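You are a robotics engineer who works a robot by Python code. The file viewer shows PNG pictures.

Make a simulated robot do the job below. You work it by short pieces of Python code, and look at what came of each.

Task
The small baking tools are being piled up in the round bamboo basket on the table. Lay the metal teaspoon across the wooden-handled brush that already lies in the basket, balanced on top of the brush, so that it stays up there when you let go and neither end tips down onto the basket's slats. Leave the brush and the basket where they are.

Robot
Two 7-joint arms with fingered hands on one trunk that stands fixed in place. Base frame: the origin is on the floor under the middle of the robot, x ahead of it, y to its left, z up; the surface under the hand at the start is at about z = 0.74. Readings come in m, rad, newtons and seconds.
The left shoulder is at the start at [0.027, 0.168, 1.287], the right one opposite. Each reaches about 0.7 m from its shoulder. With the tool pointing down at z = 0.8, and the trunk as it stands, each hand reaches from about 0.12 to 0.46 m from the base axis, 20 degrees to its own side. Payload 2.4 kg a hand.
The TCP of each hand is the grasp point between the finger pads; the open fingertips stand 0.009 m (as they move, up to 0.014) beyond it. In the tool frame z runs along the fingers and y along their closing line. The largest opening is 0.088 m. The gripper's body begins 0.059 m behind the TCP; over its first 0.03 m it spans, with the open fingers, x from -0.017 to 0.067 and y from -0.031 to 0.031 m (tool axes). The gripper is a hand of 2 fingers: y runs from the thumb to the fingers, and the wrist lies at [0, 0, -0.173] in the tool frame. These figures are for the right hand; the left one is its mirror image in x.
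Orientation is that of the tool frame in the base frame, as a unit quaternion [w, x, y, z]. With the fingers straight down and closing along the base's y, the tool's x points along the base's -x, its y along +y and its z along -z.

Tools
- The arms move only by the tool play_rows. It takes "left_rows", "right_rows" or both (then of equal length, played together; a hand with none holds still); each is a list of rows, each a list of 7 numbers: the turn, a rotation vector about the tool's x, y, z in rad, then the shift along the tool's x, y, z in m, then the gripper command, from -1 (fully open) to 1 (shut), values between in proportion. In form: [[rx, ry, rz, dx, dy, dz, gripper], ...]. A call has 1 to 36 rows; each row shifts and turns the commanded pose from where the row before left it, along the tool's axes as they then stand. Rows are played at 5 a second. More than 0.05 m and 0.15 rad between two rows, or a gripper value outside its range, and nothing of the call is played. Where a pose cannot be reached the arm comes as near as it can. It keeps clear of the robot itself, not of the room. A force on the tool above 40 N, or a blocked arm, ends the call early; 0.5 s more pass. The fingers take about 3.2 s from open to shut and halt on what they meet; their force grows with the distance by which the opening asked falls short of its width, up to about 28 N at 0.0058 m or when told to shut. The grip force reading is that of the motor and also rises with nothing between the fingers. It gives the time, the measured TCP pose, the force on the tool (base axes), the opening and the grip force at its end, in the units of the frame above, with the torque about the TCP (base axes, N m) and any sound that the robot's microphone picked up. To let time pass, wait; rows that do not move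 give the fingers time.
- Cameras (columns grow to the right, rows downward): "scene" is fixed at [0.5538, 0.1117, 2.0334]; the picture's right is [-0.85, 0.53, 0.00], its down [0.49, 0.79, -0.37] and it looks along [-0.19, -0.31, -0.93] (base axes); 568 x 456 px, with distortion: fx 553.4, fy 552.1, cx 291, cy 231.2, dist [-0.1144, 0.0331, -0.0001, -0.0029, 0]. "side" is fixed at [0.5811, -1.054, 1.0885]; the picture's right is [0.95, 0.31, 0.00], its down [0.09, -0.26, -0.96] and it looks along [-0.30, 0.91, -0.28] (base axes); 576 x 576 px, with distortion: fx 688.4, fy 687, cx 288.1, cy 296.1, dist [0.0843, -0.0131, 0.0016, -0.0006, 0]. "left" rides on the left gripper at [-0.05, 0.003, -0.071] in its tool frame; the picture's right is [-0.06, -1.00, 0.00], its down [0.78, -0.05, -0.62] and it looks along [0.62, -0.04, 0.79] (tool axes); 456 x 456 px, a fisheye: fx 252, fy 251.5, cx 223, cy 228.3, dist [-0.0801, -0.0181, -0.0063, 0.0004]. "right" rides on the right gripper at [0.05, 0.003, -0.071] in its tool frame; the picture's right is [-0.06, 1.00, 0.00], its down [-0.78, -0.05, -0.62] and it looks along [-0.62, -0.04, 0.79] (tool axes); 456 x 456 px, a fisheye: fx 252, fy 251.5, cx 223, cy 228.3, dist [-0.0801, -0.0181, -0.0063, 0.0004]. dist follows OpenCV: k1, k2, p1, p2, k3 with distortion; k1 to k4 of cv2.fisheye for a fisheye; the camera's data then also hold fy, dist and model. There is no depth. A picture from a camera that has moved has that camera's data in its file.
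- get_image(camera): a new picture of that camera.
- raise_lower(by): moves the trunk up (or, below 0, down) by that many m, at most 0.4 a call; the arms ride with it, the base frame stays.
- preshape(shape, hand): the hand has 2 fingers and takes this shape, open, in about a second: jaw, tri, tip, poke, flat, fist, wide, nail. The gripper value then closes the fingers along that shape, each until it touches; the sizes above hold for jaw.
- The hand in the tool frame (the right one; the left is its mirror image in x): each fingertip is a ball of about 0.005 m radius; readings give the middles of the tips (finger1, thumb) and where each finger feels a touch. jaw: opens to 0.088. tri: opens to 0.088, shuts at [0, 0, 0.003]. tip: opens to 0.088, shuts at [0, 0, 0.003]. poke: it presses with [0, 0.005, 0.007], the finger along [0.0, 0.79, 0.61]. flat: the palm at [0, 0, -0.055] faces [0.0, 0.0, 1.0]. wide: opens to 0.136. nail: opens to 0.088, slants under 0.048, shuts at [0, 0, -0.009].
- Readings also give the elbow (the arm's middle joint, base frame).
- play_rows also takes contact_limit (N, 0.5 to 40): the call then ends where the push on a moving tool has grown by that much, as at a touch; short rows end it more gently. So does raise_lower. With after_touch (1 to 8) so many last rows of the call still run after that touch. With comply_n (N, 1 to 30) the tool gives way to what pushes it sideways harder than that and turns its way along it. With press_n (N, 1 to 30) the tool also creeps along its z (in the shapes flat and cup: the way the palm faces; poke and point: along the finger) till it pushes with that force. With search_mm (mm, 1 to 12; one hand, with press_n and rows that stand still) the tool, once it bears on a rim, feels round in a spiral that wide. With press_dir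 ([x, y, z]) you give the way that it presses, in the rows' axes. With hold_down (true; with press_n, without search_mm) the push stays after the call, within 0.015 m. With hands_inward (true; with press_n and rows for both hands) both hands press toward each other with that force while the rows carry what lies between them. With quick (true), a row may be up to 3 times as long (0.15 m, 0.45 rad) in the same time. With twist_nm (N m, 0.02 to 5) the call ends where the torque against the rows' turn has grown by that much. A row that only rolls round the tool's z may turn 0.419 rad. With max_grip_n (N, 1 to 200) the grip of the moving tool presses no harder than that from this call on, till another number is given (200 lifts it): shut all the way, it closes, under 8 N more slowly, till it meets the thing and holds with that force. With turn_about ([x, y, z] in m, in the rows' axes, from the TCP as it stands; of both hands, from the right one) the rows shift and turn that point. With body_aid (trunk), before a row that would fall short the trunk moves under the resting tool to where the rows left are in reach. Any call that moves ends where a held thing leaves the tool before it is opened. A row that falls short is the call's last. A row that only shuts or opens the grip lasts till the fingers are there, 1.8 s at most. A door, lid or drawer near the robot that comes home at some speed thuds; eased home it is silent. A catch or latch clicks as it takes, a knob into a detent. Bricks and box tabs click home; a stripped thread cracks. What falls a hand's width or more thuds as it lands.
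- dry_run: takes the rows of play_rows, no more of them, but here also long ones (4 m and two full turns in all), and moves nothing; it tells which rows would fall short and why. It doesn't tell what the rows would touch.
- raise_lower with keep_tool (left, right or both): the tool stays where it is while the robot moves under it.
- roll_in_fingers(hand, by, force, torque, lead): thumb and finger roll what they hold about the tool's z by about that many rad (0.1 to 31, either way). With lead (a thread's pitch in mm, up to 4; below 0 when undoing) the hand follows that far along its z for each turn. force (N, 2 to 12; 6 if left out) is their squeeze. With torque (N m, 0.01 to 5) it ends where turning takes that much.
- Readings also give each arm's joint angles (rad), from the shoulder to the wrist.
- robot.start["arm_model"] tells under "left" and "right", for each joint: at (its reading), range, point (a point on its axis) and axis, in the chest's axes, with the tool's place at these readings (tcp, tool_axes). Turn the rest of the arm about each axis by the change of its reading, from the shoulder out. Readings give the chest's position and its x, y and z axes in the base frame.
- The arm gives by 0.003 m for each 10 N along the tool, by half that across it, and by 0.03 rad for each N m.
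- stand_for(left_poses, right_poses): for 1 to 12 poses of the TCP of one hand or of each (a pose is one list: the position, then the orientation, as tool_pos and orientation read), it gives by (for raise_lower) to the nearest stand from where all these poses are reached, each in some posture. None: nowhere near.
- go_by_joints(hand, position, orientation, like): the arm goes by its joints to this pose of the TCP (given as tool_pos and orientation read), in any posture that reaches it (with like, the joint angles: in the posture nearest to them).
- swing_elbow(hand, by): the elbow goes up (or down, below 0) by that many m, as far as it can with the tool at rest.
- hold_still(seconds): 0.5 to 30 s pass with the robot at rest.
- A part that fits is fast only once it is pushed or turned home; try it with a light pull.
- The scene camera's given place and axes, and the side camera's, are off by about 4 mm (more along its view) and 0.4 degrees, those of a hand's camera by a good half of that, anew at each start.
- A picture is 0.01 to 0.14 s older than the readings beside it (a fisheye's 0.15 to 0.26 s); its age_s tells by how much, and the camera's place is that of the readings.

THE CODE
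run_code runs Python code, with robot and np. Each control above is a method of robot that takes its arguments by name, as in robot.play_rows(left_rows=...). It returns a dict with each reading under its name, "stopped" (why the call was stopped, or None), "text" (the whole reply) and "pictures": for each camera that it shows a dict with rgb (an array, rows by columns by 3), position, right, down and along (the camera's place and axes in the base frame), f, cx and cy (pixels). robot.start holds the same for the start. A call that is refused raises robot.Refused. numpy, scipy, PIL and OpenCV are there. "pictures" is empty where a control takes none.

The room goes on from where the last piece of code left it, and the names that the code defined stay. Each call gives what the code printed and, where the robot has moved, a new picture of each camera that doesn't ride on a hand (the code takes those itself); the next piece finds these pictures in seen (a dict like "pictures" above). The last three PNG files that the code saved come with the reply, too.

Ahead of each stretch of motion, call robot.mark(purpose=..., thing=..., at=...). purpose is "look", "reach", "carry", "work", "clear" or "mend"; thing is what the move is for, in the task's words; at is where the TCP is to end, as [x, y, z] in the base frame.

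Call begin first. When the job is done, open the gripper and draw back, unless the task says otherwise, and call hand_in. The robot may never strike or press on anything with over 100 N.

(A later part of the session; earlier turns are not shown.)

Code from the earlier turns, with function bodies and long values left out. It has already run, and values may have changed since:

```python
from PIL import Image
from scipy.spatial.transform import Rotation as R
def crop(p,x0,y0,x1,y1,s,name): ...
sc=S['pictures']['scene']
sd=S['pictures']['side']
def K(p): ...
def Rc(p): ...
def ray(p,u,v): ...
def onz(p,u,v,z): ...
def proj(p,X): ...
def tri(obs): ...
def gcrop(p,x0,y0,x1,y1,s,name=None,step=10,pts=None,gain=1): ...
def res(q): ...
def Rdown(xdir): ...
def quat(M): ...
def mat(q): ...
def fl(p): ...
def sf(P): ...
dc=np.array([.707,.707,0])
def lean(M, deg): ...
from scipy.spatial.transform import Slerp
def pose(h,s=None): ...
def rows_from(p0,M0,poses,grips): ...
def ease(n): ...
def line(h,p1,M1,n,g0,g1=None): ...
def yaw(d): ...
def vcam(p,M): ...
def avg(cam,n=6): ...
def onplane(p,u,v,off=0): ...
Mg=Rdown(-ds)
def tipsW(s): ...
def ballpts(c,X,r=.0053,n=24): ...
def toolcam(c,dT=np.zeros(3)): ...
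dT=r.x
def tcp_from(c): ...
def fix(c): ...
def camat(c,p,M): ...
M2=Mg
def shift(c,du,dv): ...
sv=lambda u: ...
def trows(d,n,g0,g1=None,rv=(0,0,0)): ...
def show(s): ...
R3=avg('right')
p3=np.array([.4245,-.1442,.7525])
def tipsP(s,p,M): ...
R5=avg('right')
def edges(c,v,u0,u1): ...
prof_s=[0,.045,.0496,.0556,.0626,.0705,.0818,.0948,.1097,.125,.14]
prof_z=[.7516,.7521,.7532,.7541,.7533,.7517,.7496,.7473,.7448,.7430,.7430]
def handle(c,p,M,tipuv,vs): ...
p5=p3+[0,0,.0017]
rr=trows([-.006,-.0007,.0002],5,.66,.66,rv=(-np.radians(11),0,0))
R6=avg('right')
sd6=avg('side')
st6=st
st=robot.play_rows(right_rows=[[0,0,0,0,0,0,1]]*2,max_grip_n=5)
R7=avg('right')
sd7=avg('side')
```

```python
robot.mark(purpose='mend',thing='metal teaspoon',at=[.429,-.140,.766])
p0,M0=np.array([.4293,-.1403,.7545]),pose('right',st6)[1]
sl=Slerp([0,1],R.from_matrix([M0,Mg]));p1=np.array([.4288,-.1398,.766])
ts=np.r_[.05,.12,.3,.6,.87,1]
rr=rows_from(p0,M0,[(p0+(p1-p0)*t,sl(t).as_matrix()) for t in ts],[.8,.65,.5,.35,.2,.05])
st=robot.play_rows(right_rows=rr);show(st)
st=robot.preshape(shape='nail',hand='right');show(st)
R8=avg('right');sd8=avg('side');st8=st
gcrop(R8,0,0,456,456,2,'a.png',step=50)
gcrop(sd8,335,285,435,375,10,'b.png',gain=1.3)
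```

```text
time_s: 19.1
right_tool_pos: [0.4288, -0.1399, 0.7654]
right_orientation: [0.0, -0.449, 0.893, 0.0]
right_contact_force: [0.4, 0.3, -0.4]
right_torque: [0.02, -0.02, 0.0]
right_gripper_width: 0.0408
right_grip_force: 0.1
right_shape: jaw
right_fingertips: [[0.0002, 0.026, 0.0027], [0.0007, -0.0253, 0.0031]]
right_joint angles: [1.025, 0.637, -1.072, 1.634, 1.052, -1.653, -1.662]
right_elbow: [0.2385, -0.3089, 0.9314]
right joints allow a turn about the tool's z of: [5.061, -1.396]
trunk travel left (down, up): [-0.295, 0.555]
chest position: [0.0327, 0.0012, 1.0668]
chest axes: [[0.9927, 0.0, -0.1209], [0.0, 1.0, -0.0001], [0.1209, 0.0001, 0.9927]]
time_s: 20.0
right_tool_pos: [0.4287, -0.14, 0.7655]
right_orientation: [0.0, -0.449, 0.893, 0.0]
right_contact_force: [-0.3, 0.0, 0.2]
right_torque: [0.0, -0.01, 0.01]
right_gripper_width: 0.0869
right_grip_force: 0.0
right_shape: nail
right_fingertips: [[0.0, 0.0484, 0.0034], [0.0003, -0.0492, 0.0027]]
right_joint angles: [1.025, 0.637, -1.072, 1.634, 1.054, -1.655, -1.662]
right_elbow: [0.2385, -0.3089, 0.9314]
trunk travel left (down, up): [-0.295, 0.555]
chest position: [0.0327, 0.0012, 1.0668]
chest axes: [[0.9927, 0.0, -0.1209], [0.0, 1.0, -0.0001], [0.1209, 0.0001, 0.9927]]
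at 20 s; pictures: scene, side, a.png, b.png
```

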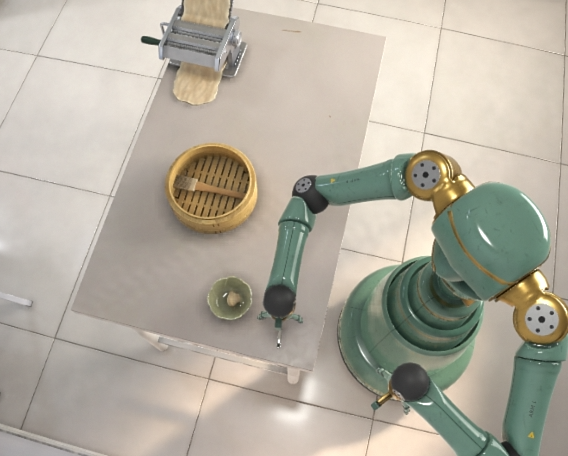

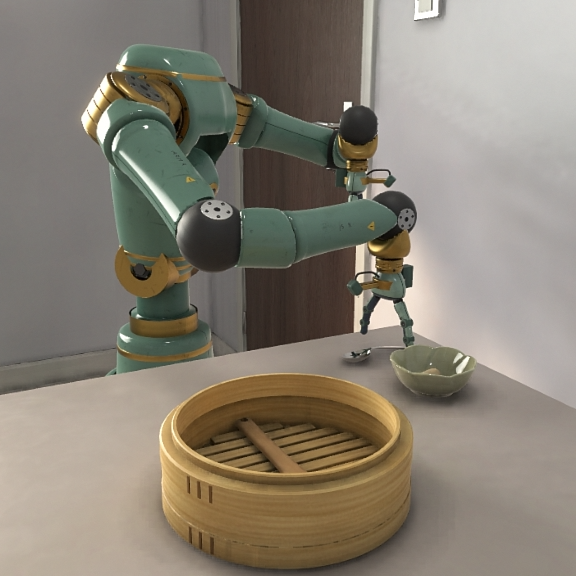

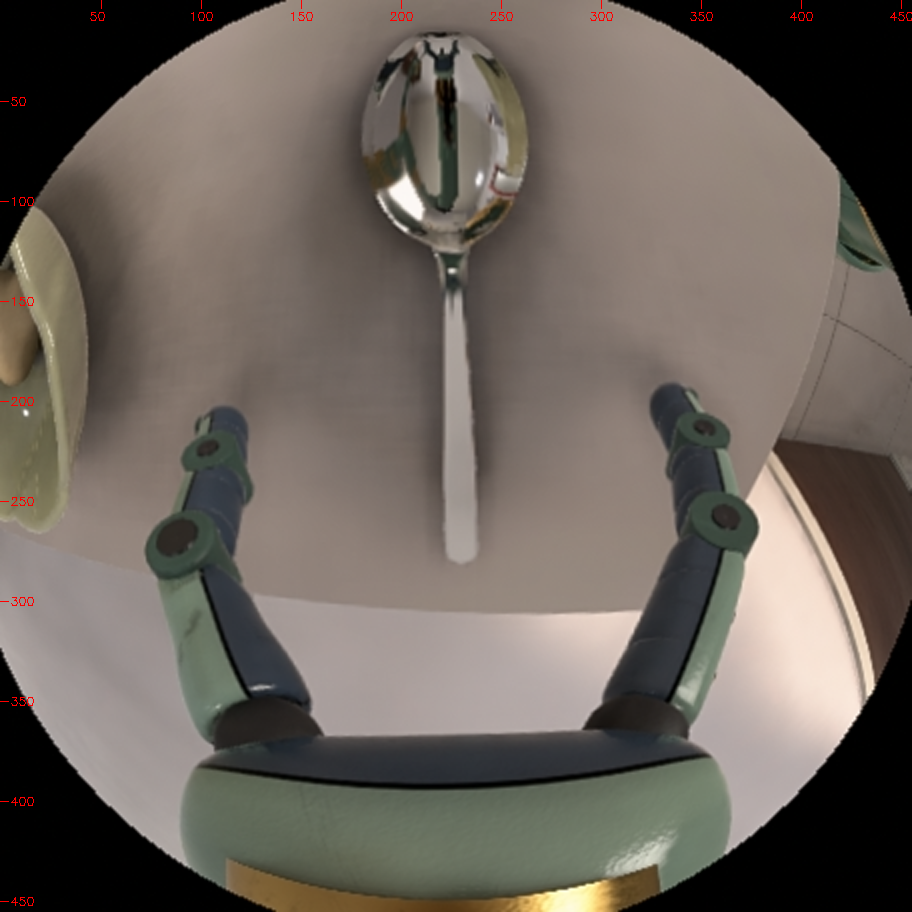

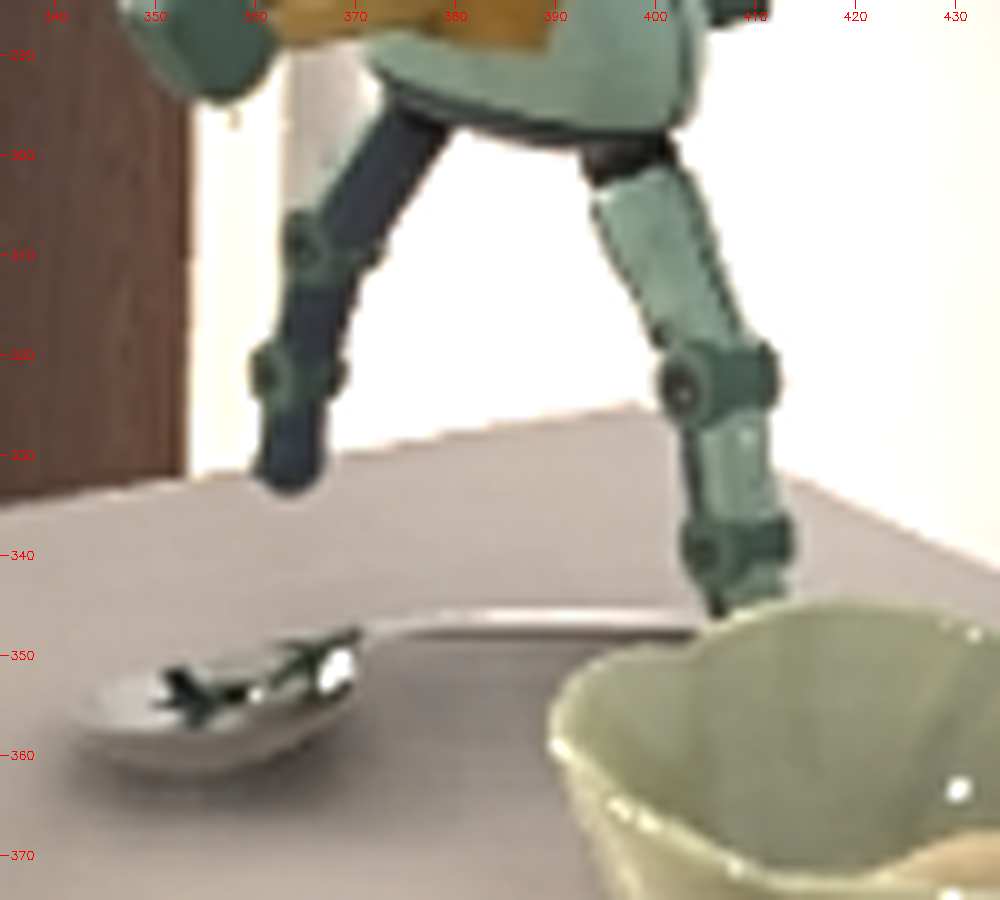

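```python
p8=np.array([.4288,-.1399,.7656])
def handle(c,p,M,tipuv,vs,uc0=221,uc1=231):
    F=camat(c,p,M);T=onz(F,*tipuv,.7516);print('tip',M.T@(T-p))
    for v in vs:
        uc=int(np.interp(v,[170,300],[uc0,uc1]));a,b=edges(c,v,uc-14,uc+14);z=.75
        for i in range(10):
            X=onz(F,(a+b)/2,v,z);s=np.linalg.norm((X-T)[:2]);z=np.interp(s,prof_s,prof_z)
        print(v,round(a,1),round(b,1),'s %.4f'%s,M.T@(X-p),'w %.4f'%np.linalg.norm(onz(F,a,v,z)-onz(F,b,v,z)))
handle(R8,p8,Mg,(219,15.5),range(160,280,12),227,231)
st=robot.play_rows(right_rows=[[0,0,0,0,.0017/12,.002/12,-1+1.6*(i+1)/12] for i in range(12)]);show(st)
R9=avg('right');sd9=avg('side');st9=st
gcrop(R9,0,0,456,456,2,'a.png',step=50)
gcrop(sd9,335,295,435,375,10,'b.png',gain=1.3)
gcrop(R9,150,170,300,280,7,'c.png',gain=1.3)
```

```text
tip [0.0752 0.0035 0.014 ]
160 221.9 231.1 s 0.0591 [0.0161 0.0025 0.0119] w 0.0034
172 221.8 232.4 s 0.0644 [0.0108 0.0024 0.0127] w 0.0040
184 221.8 234.0 s 0.0703 [0.0049 0.0025 0.0139] w 0.0048
196 221.9 234.7 s 0.0766 [-0.0014  0.0023  0.015 ] w 0.0053
208 221.9 235.5 s 0.0834 [-0.0082  0.0022  0.0163] w 0.0059
220 221.8 236.3 s 0.0908 [-0.0156  0.002   0.0176] w 0.0066
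232 221.2 237.3 s 0.0989 [-0.0237  0.0017  0.019 ] w 0.0077
244 221.3 237.1 s 0.1079 [-0.0327  0.0013  0.0205] w 0.0080
256 222.1 237.9 s 0.1176 [-0.0425  0.0013  0.0217] w 0.0084
268 222.1 237.7 s 0.1281 [-0.0529  0.0009  0.0226] w 0.0088
time_s: 28.0
right_tool_pos: [0.4269, -0.1387, 0.7629]
right_orientation: [0.0, -0.449, 0.893, 0.0]
right_contact_force: [-1.4, 0.3, 0.8]
right_torque: [-0.02, -0.01, 0.0]
right_gripper_width: 0.0169
right_grip_force: 0.0
right_shape: nail
right_fingertips: [[-0.0001, 0.0123, -0.0096], [-0.0002, -0.0138, -0.0099]]
right_joint angles: [1.019, 0.637, -1.073, 1.634, 1.049, -1.649, -1.66]
right_elbow: [0.2383, -0.309, 0.9302]
right joints allow a turn about the tool's z of: [5.061, -1.396]
trunk travel left (down, up): [-0.295, 0.555]
chest position: [0.0327, 0.0012, 1.0668]
chest axes: [[0.9927, 0.0, -0.1209], [0.0, 1.0, -0.0001], [0.1209, 0.0001, 0.9927]]
at 28 s; pictures: scene, side, a.png, b.png, c.png
```

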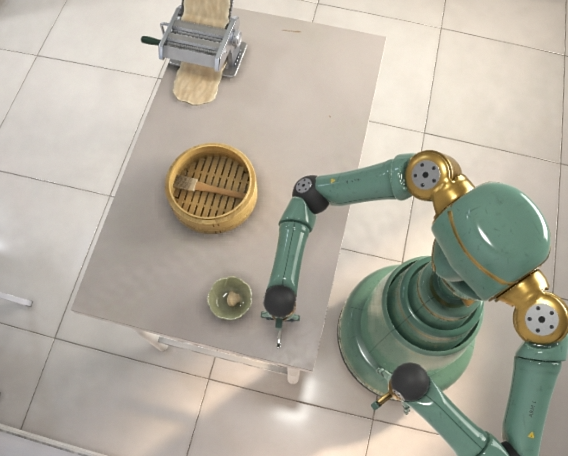

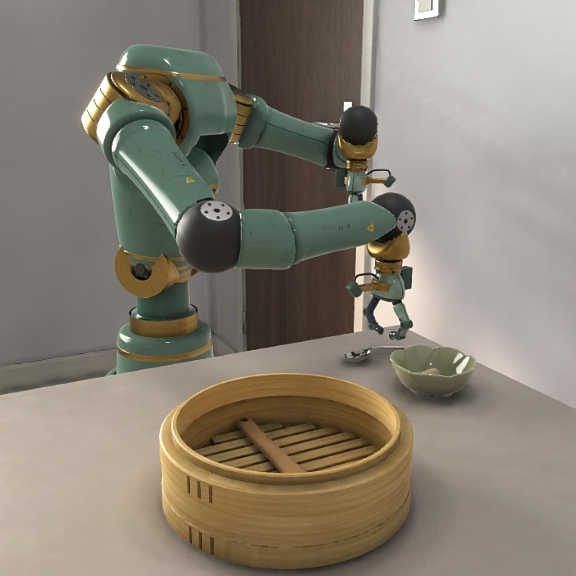

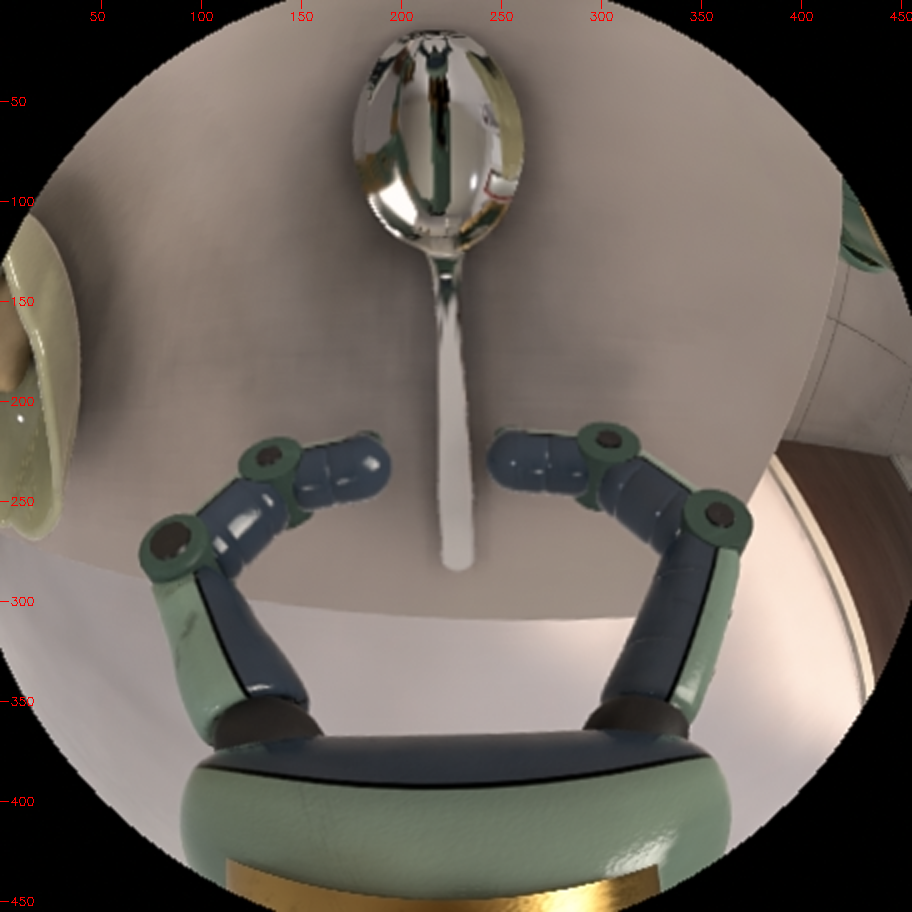

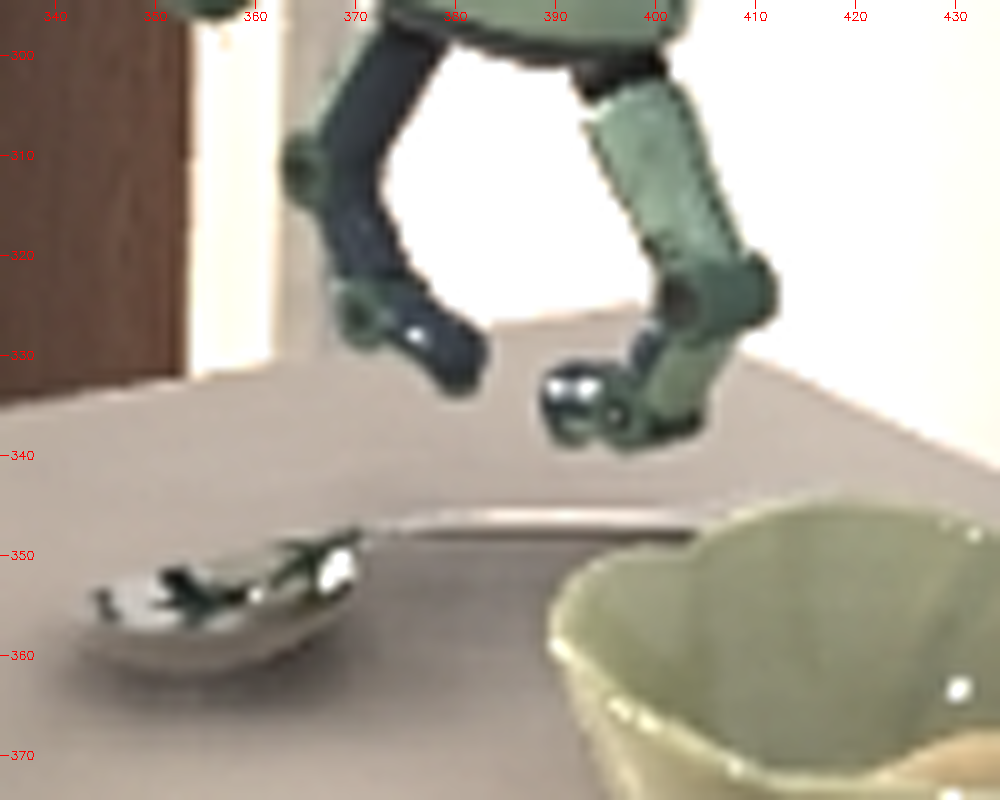

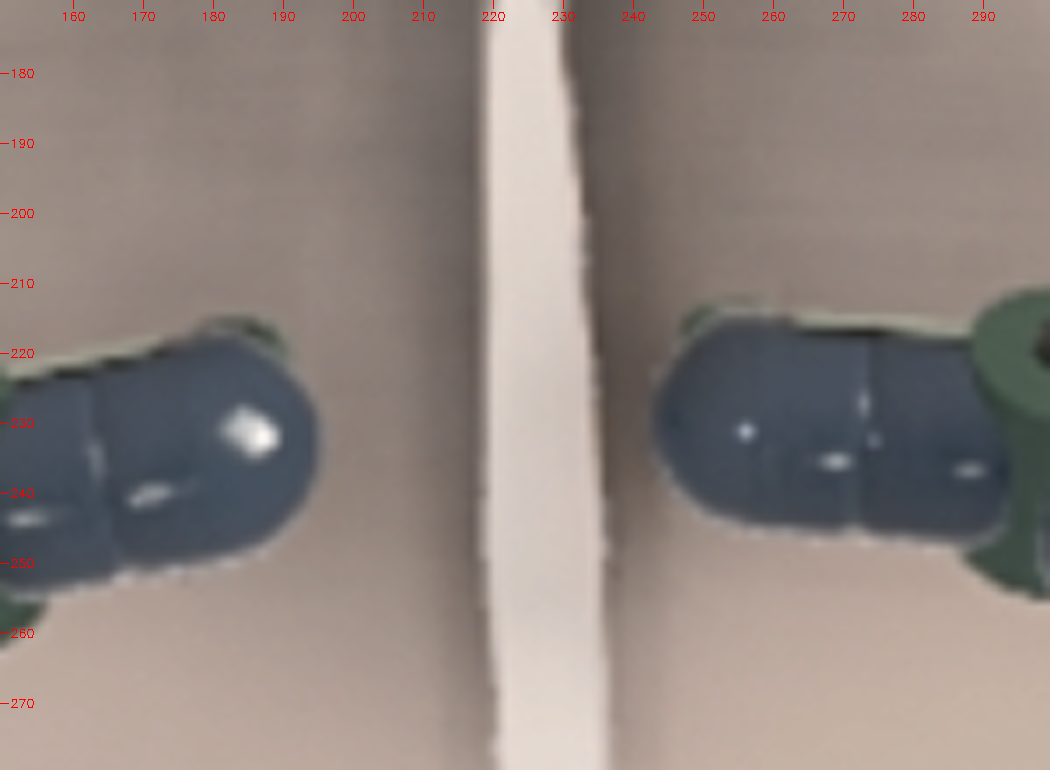

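```python
p9=p8+Mg@np.array([0,.0017,.002])
handle(R9,p9,Mg,(216,14.5),range(172,210,12),224,229)
print(proj(toolcam(R9,dT),[[0,0,-.0097]]))
b=np.array([0,0,-.0097]);Mn=Mg@R.from_rotvec([0,np.radians(10),0]).as_matrix()
B0=p9+Mg@b;B1=B0+Mg@np.array([-.0032,.0014,.0208])
sl=Slerp([0,1],R.from_matrix([Mg,Mn]));ts=np.clip(ease(7),0,1)
PP=[(B0+(B1-B0)*t-sl(t).as_matrix()@b,sl(t).as_matrix()) for t in ts];p10=PP[-1][0]
rr=rows_from(p9,Mg,PP,[.6]*7)
d=robot.dry_run(right_rows=rr)['text'];print(d,p10)
if d.startswith('every'):
    robot.mark(purpose='mend',thing='metal teaspoon',at=fl(p10))
    st=robot.play_rows(right_rows=rr,contact_limit=4);show(st)
    R10=avg('right');sd10=avg('side');st10=st
    gcrop(R10,120,0,330,340,3,'a.png',step=20)
    gcrop(sd10,360,325,420,365,16,'b.png',gain=1.3,step=5)
```

```text
tip [0.0752 0.0026 0.012 ]
172 219.2 229.7 s 0.0634 [0.0119 0.0015 0.0105] w 0.0039
184 218.9 231.0 s 0.0691 [0.0061 0.0014 0.0116] w 0.0046
196 218.9 232.3 s 0.0753 [0.     0.0013 0.0128] w 0.0054
208 219.1 232.8 s 0.0819 [-0.0066  0.001   0.014 ] w 0.0058
[[222.3889 231.3289]]
every row is in reach
right fingertips at the last pose, as now bent (base frame): [[0.419, -0.128, 0.751], [0.44, -0.144, 0.752]] [ 0.4272 -0.1368  0.7429]
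time_s: 29.8
right_tool_pos: [0.4271, -0.1364, 0.743]
right_orientation: [-0.08, -0.447, 0.89, -0.04]
right_contact_force: [0.3, -0.5, 0.7]
right_torque: [-0.02, 0.01, -0.01]
right_gripper_width: 0.0173
right_grip_force: 0.1
right_shape: nail
right_fingertips: [[0.0003, 0.0133, -0.0088], [0.0, -0.015, -0.0089]]
right_joint angles: [1.063, 0.518, -1.159, 1.463, 1.012, -1.749, -1.676]
right_elbow: [0.2544, -0.2817, 0.9286]
right joints allow a turn about the tool's z of: [4.887, -1.396]
trunk travel left (down, up): [-0.295, 0.555]
chest position: [0.0328, 0.0014, 1.0668]
chest axes: [[0.9927, 0.0, -0.121], [0.0, 1.0, -0.0003], [0.121, 0.0003, 0.9927]]
at 30 s; pictures: scene, side, a.png, b.png
```

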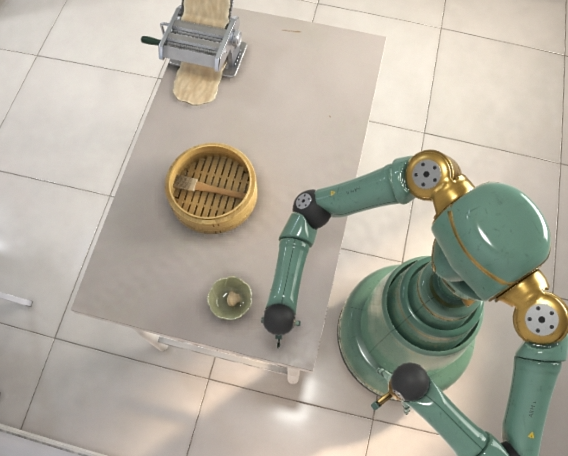

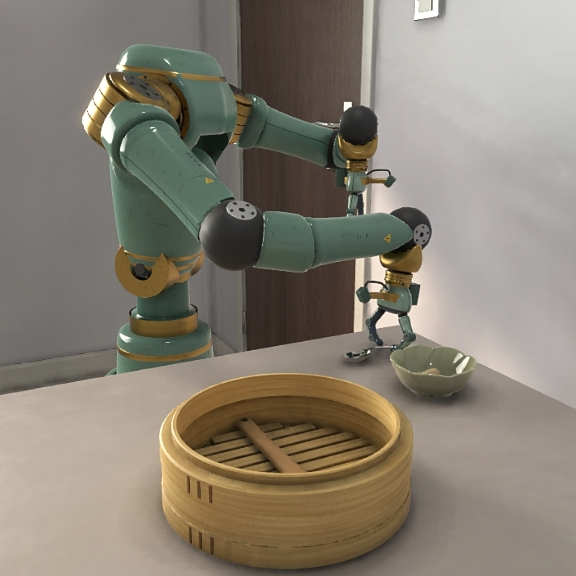

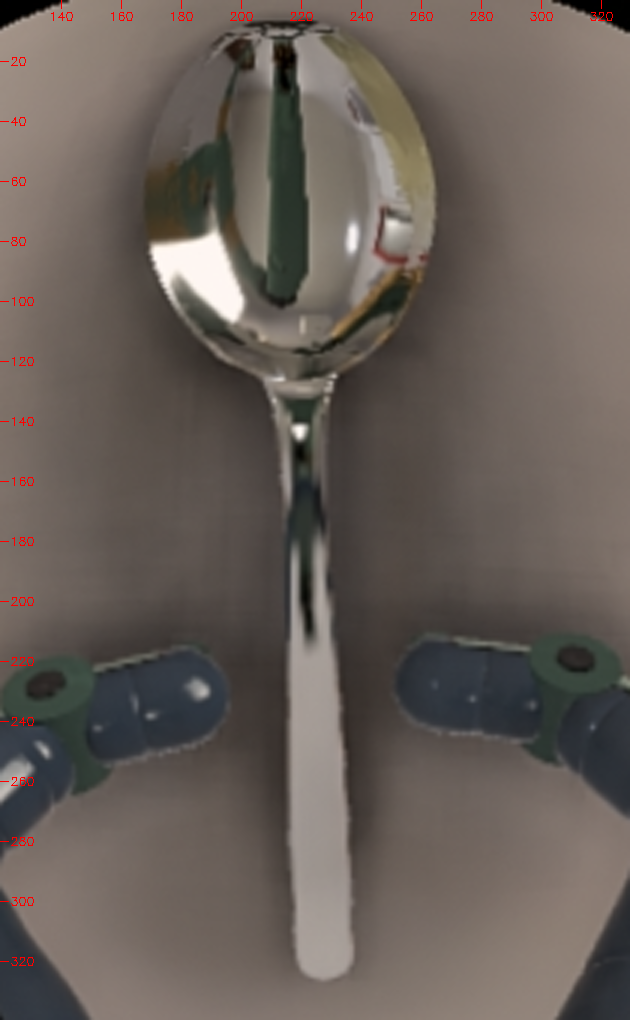

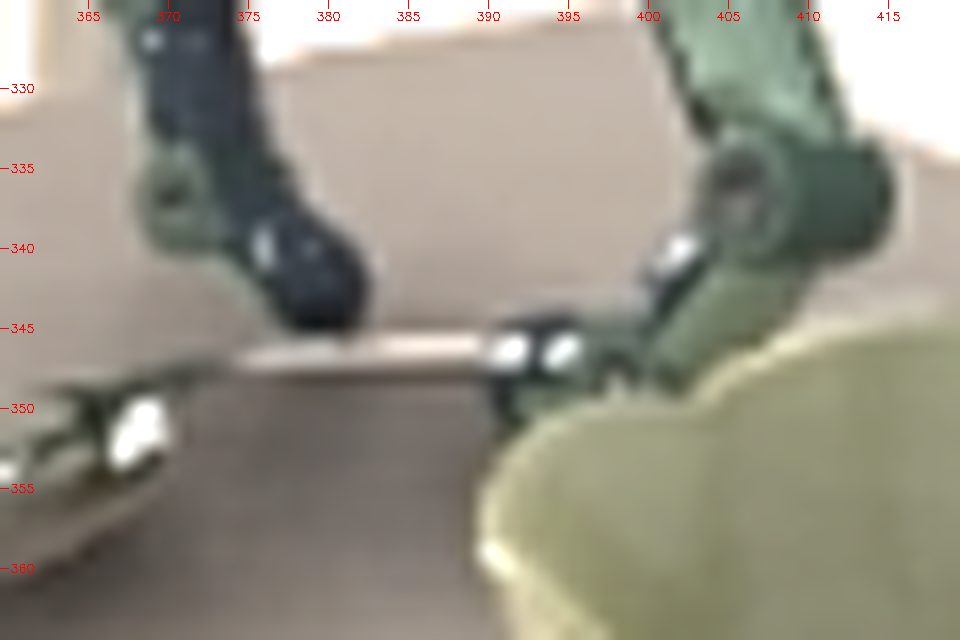

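```python
st=robot.play_rows(right_rows=[[0,0,0,0,0,0,1]]*3,max_grip_n=5);show(st)
R11=avg('right',3);sd11=avg('side',3);st11=st
gcrop(R11,120,0,330,340,3,'a.png',step=20)
gcrop(sd11,335,315,435,375,10,'b.png',gain=1.3)
gcrop(R11,175,190,275,275,9,'c.png',gain=1.5)
```

```text
time_s: 31.4
right_tool_pos: [0.4272, -0.1366, 0.7434]
right_orientation: [-0.08, -0.447, 0.89, -0.04]
right_contact_force: [-0.6, -0.1, 2.2]
right_mean force: [0.19, -0.05, 0.26]
right_torque: [-0.02, 0.03, 0.01]
right_gripper_width: 0.0034
right_grip_force: 5.1
right_shape: nail
right_fingertips: [[0.0004, 0.0059, -0.0084], [-0.0002, -0.0086, -0.009]]
right_touch: [[-0.0006, 0.002, -0.005], [-0.0007, -0.0049, -0.0053]]
right_joint angles: [1.063, 0.518, -1.157, 1.463, 1.012, -1.749, -1.676]
right_elbow: [0.2544, -0.2817, 0.9286]
right joints allow a turn about the tool's z of: [4.887, -1.396]
trunk travel left (down, up): [-0.295, 0.555]
chest position: [0.0328, 0.0013, 1.0668]
chest axes: [[0.9927, 0.0, -0.1209], [0.0, 1.0, -0.0002], [0.1209, 0.0002, 0.9927]]
at 31 s; pictures: scene, side, a.png, b.png, c.png
```

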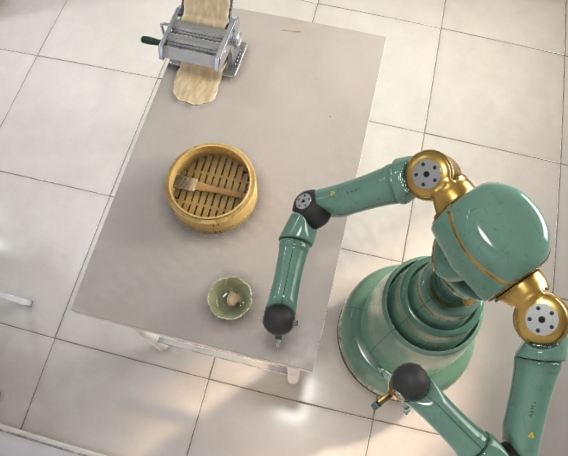

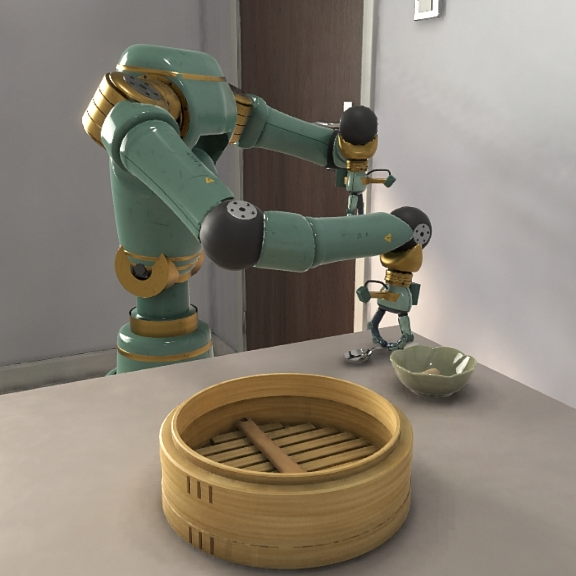

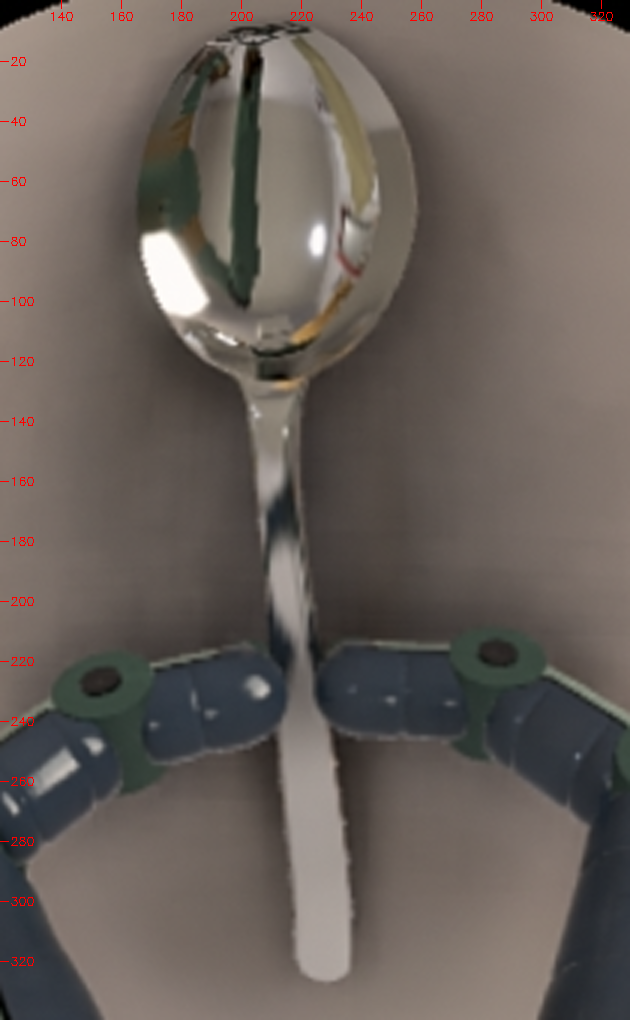

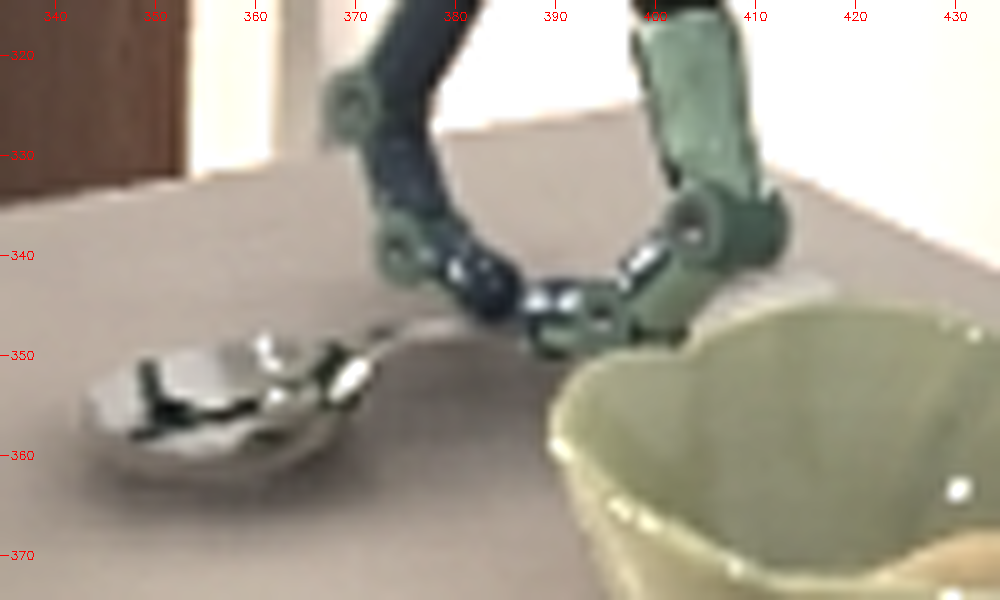

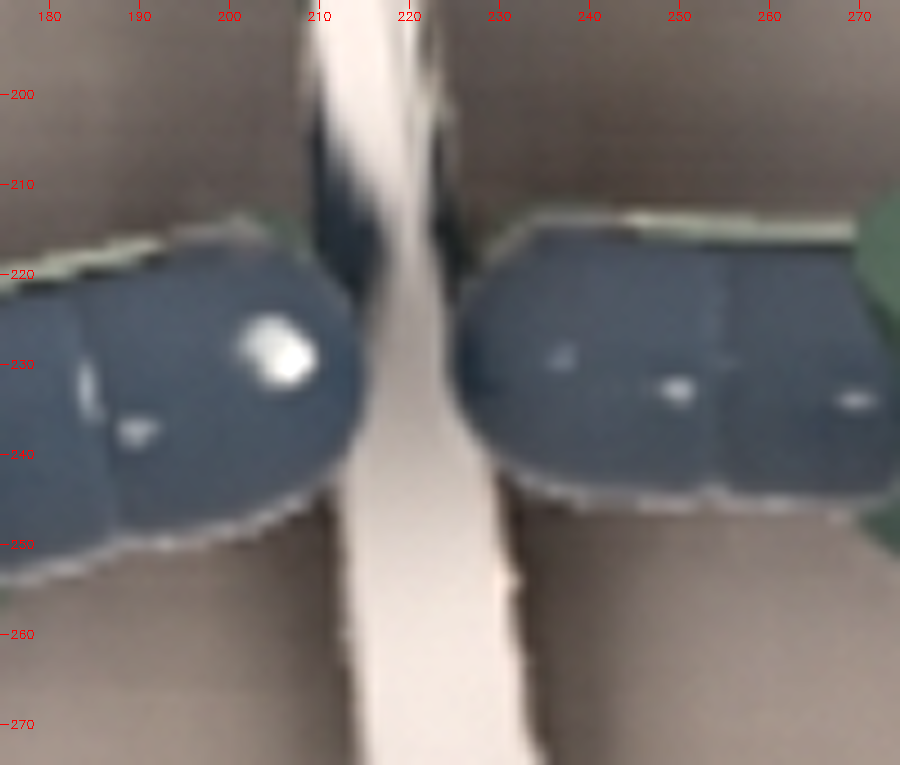

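```python
robot.mark(purpose='carry',thing='metal teaspoon',at=[.41,-.50,.77])
PP=[(p10+[0,0,z],Mn) for z in (.003,.009,.016,.022)];p12=PP[-1][0]
st=robot.play_rows(right_rows=rows_from(p10,Mn,PP,[1]*4));show(st)
R12=avg('right',1);sd12=avg('side',2);st12=st
gcrop(R12,120,0,330,340,3,'a.png',step=20)
gcrop(sd12,335,300,435,375,10,'b.png',gain=1.3)
gcrop(R12,175,190,275,275,9,'c.png',gain=1.5)
```

```text
time_s: 32.5
right_tool_pos: [0.4263, -0.1364, 0.7641]
right_orientation: [-0.08, -0.447, 0.89, -0.04]
right_contact_force: [-0.1, 0.2, 0.3]
right_torque: [-0.01, -0.01, 0.01]
right_gripper_width: 0.0027
right_grip_force: 4.9
right_shape: nail
right_fingertips: [[0.0004, 0.0059, -0.0084], [-0.0002, -0.0086, -0.009]]
right_touch: [[0.0001, 0.0006, -0.0054], [0.0006, -0.0051, -0.0047]]
right_joint angles: [1.089, 0.536, -1.136, 1.515, 1.042, -1.803, -1.655]
right_elbow: [0.2605, -0.2862, 0.9378]
right joints allow a turn about the tool's z of: [4.712, -1.396]
trunk travel left (down, up): [-0.295, 0.555]
chest position: [0.0328, 0.0013, 1.0668]
chest axes: [[0.9927, 0.0, -0.121], [0.0, 1.0, -0.0002], [0.121, 0.0002, 0.9927]]
at 33 s; pictures: scene, side, a.png, b.png, c.png
```

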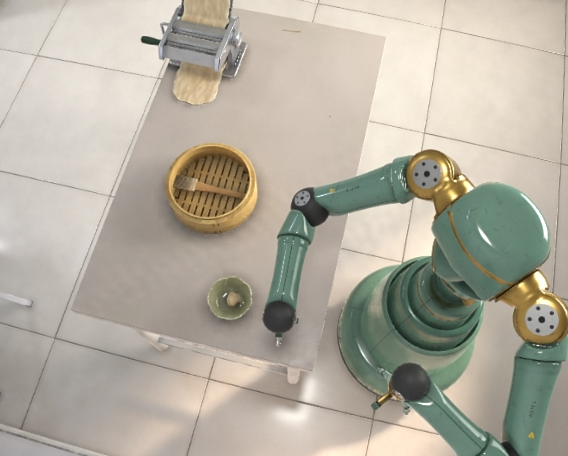

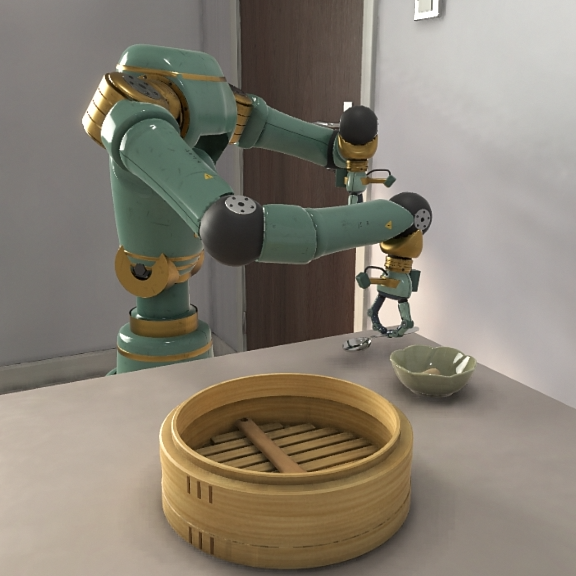

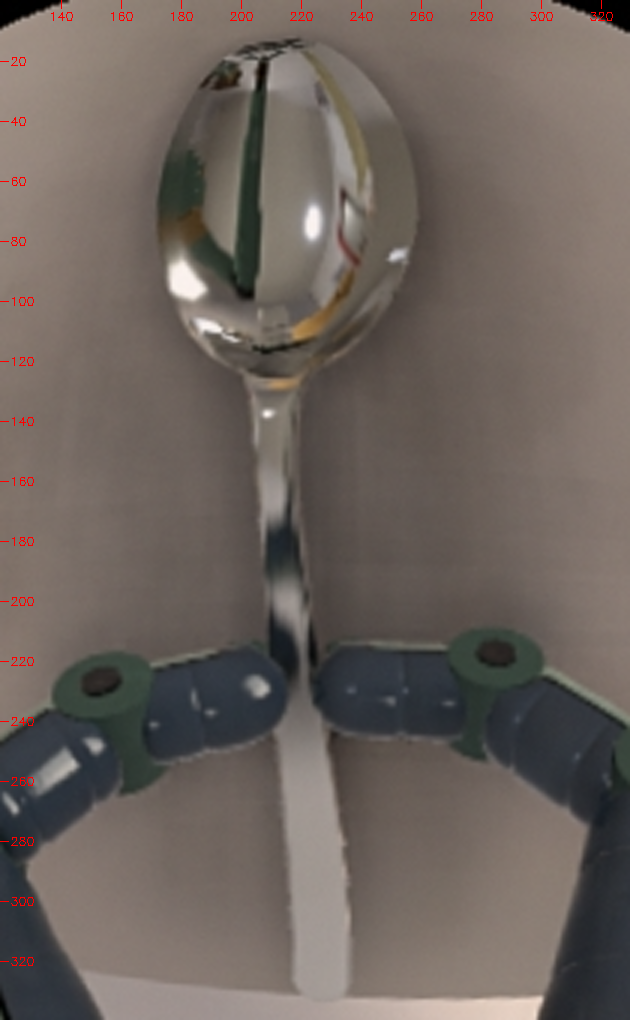

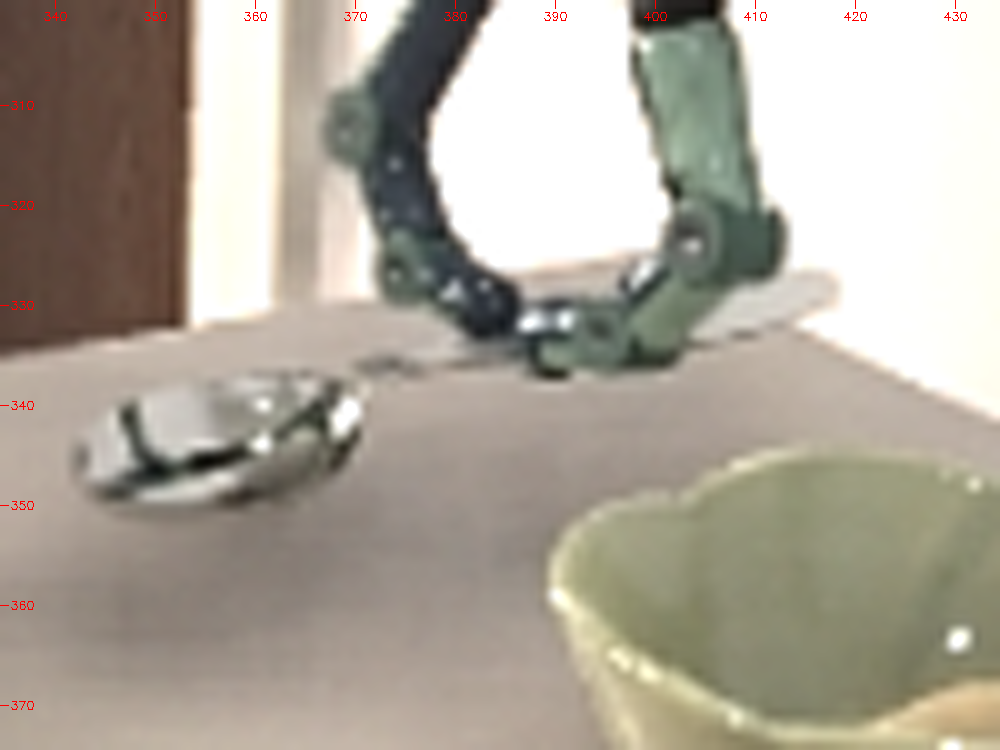

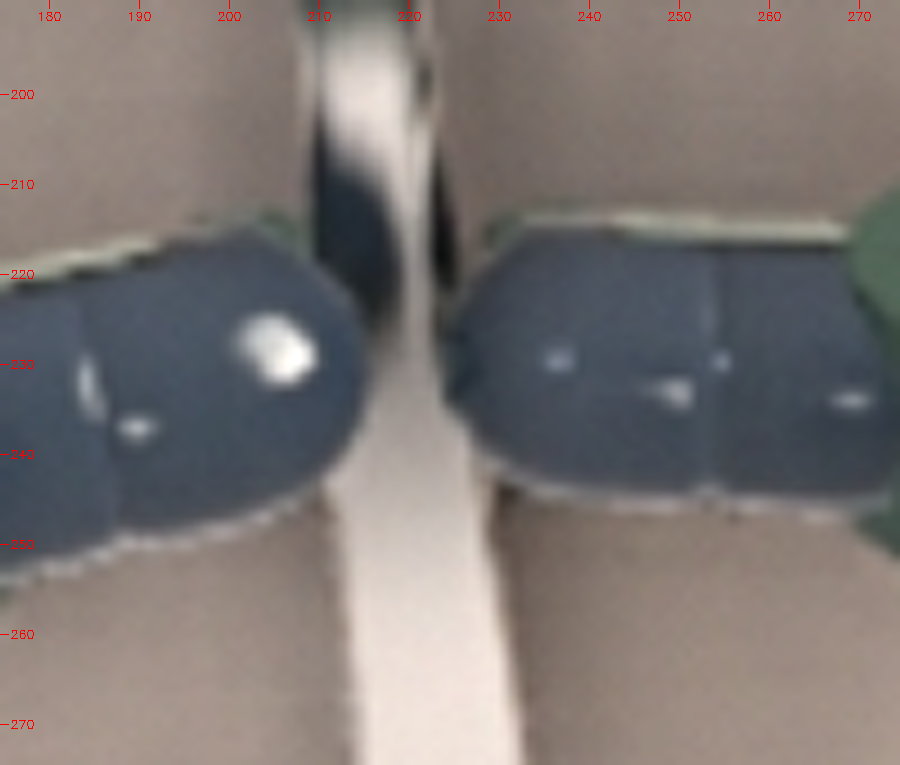

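```python
r=robot.get_image(camera='right');R13=r['pictures']['right'];print(r['text'][:200])
Image.fromarray(np.hstack([gcrop(c,150,0,300,340,3,step=20) for c in (R12,R13)])).save('a.png')
from scipy.interpolate import CubicSpline
def Rz(d): return R.from_rotvec([0,0,np.radians(d)]).as_matrix()
Mp=Rz(45-53.35)@Mn
def carry(p0,M0,p1,M1,n):
    C=np.array([p0,p0+[-.005,-.01,.075],[p1[0]-.02,p1[1]+.2,p1[2]+.015],p1])
    ts=np.clip(ease(n),0,1);sl=Slerp([0,1],R.from_matrix([M0,M1]))
    return [(((1-t)**3*C[0]+3*t*(1-t)**2*C[1]+3*t*t*(1-t)*C[2]+t**3*C[3]),sl(t).as_matrix()) for t in ts]
for roll in (0,-8,-15):
  for tgt in ([.41,-.495,.83],[.42,-.505,.83]):
    M1=R.from_rotvec(-dc*np.radians(roll)).as_matrix()@Mp
    PP=carry(p12,Mn,np.array(tgt),M1,20)
    print(roll,tgt,robot.dry_run(right_rows=rows_from(p12,Mn,PP,[1]*20))['text'])
print(np.array([p for p,M in PP]))
print('bowl',tri([(sc,230,298),(sd,433,361)]))
```

```text
taken
0 [0.41, -0.495, 0.83] every row is in reach
right fingertips at the last pose, as now bent (base frame): [[0.408, -0.49, 0.839], [0.417, -0.499, 0.839]]
0 [0.42, -0.505, 0.83] every row is in reach
right fingertips at the last pose, as now bent (base frame): [[0.418, -0.5, 0.839], [0.427, -0.509, 0.839]]
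-8 [0.41, -0.495, 0.83] every row is in reach
right fingertips at the last pose, as now bent (base frame): [[0.409, -0.491, 0.84], [0.418, -0.5, 0.838]]
-8 [0.42, -0.505, 0.83] right hand would fall short: row 19 (row 19: the arm is stretched; short by 0.006 m and 0.0 rad; the last pose is in reach with the trunk moved by -0.05 m; with body_aid the robot looks for a place from which the rows are in reach)
right fingertips at the last pose, as now bent (base frame): [[0.419, -0.501, 0.84], [0.428, -0.51, 0.838]]
-15 [0.41, -0.495, 0.83] right hand would fall short: row 19 (row 19: the arm is stretched; short by 0.013 m and 0.017 rad; the last pose is in reach with the trunk moved by -0.1 m; with body_aid the robot looks for a place from which the rows are in reach)
right fingertips at the last pose, as now bent (base frame): [[0.41, -0.492, 0.84], [0.419, -0.501, 0.837]]
-15 [0.42, -0.505, 0.83] right hand would fall short: row 18, 19 (row 18: the arm is stretched; short by 0.019 m and 0.017 rad; no clear posture reaches the last pose from here; it does with the tool turned by [-0.349, -0.384, 0.087] rad about the base axes; with body_aid the robot looks for a place from which the rows are in reach)
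right fingertips at the last pose, as now bent (base frame): [[0.42, -0.502, 0.84], [0.429, -0.51, 0.837]]
[[ 0.4271 -0.1371  0.7666]
 [ 0.4268 -0.138   0.7711]
 [ 0.4261 -0.1403  0.7779]
 [ 0.4252 -0.1446  0.7861]
 [ 0.4238 -0.152   0.7952]
 [ 0.4222 -0.163   0.8043]
 [ 0.4202 -0.1782  0.8128]
 [ 0.4181 -0.1978  0.8203]
 [ 0.4161 -0.2218  0.8265]
 [ 0.4142 -0.2497  0.8312]
 [ 0.4128 -0.2807  0.8344]
 [ 0.412  -0.314   0.8362]
 [ 0.4118 -0.3483  0.8368]
 [ 0.4124 -0.3823  0.8364]
 [ 0.4135 -0.4147  0.8354]
 [ 0.4151 -0.4441  0.834 ]
 [ 0.4168 -0.469   0.8325]
 [ 0.4184 -0.4883  0.8312]
 [ 0.4196 -0.5007  0.8303]
 [ 0.42   -0.505   0.83  ]]
bowl (array([ 0.5023, -0.2423,  0.7762]), [array([-0.3,  0.2]), array([-0.6, -0.1])])
at 33 s; pictures: scene, side, a.png
```

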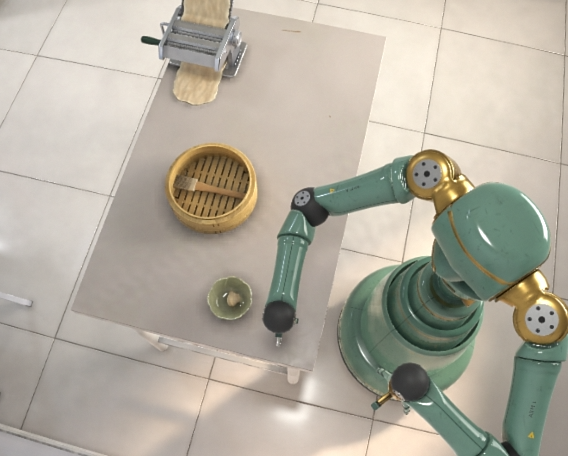

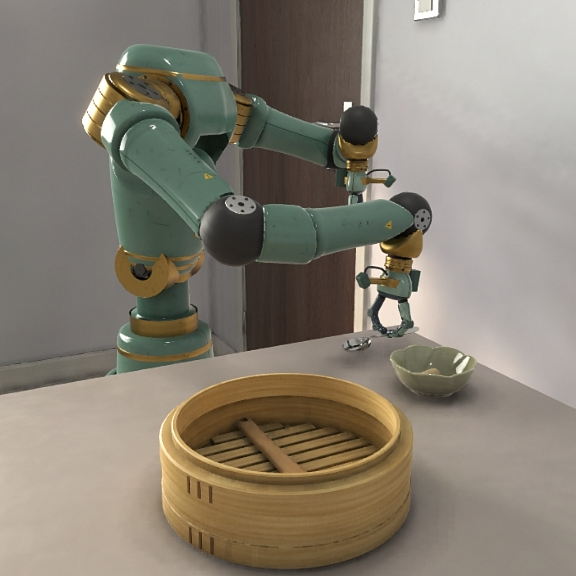

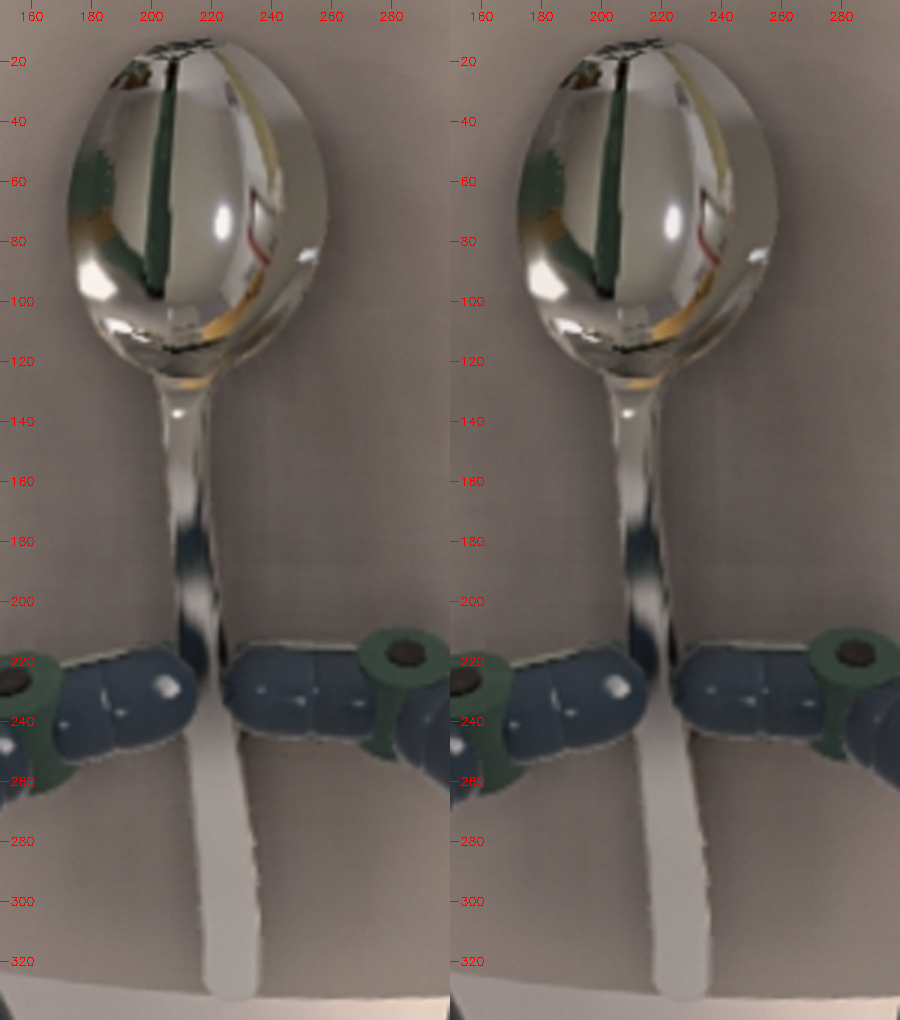

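```python
Mh=R.from_rotvec(-dc*np.radians(11)).as_matrix()@Mp
ph=np.array([.412,-.435,.846])
def carry(p0,M0,p1,M1,n):
    C=np.array([p0,p0+[-.005,-.01,.07],[p1[0],p1[1]+.17,p1[2]+.003],p1])
    ts=np.clip(ease(n),0,1);sl=Slerp([0,1],R.from_matrix([M0,M1]))
    return [(((1-t)**3*C[0]+3*t*(1-t)**2*C[1]+3*t*t*(1-t)*C[2]+t**3*C[3]),sl(t).as_matrix()) for t in ts]
rr=rows_from(p12,Mn,carry(p12,Mn,ph,Mh,20),[1]*20)
d=robot.dry_run(right_rows=rr)['text'];print(d)
if d.startswith('every'):
    robot.mark(purpose='carry',thing='metal teaspoon',at=[.415,-.505,.765])
    st=robot.play_rows(right_rows=rr);show(st)
    R14=avg('right',4);sd14=avg('side',4);st14=st
    gcrop(R14,0,0,456,456,2,'a.png',step=50)
    gcrop(sd14,230,250,400,390,6,'b.png',gain=1.2)
```

```text
every row is in reach
right fingertips at the last pose, as now bent (base frame): [[0.409, -0.429, 0.854], [0.418, -0.438, 0.856]]
time_s: 37.6
right_tool_pos: [0.4126, -0.4349, 0.8462]
right_orientation: [-0.042, -0.373, 0.919, -0.123]
right_contact_force: [0.0, 0.5, -0.7]
right_torque: [-0.02, -0.03, 0.02]
right_gripper_width: 0.0027
right_grip_force: 4.9
right_shape: nail
right_fingertips: [[0.0004, 0.0059, -0.0084], [-0.0002, -0.0086, -0.009]]
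right_touch: [[0.0002, 0.001, -0.0057], [-0.0002, -0.0049, -0.0049]]
right_joint angles: [1.21, 1.223, -1.107, 1.463, 1.154, -1.6, -2.142]
right_elbow: [0.1598, -0.4113, 1.0202]
right joints allow a turn about the tool's z of: [5.236, -0.873]
trunk travel left (down, up): [-0.295, 0.555]
chest position: [0.0327, -0.0012, 1.0669]
chest axes: [[0.9926, 0.0001, -0.1212], [0.0, 1.0, 0.0008], [0.1212, -0.0008, 0.9926]]
at 38 s; pictures: scene, side, a.png, b.png
```

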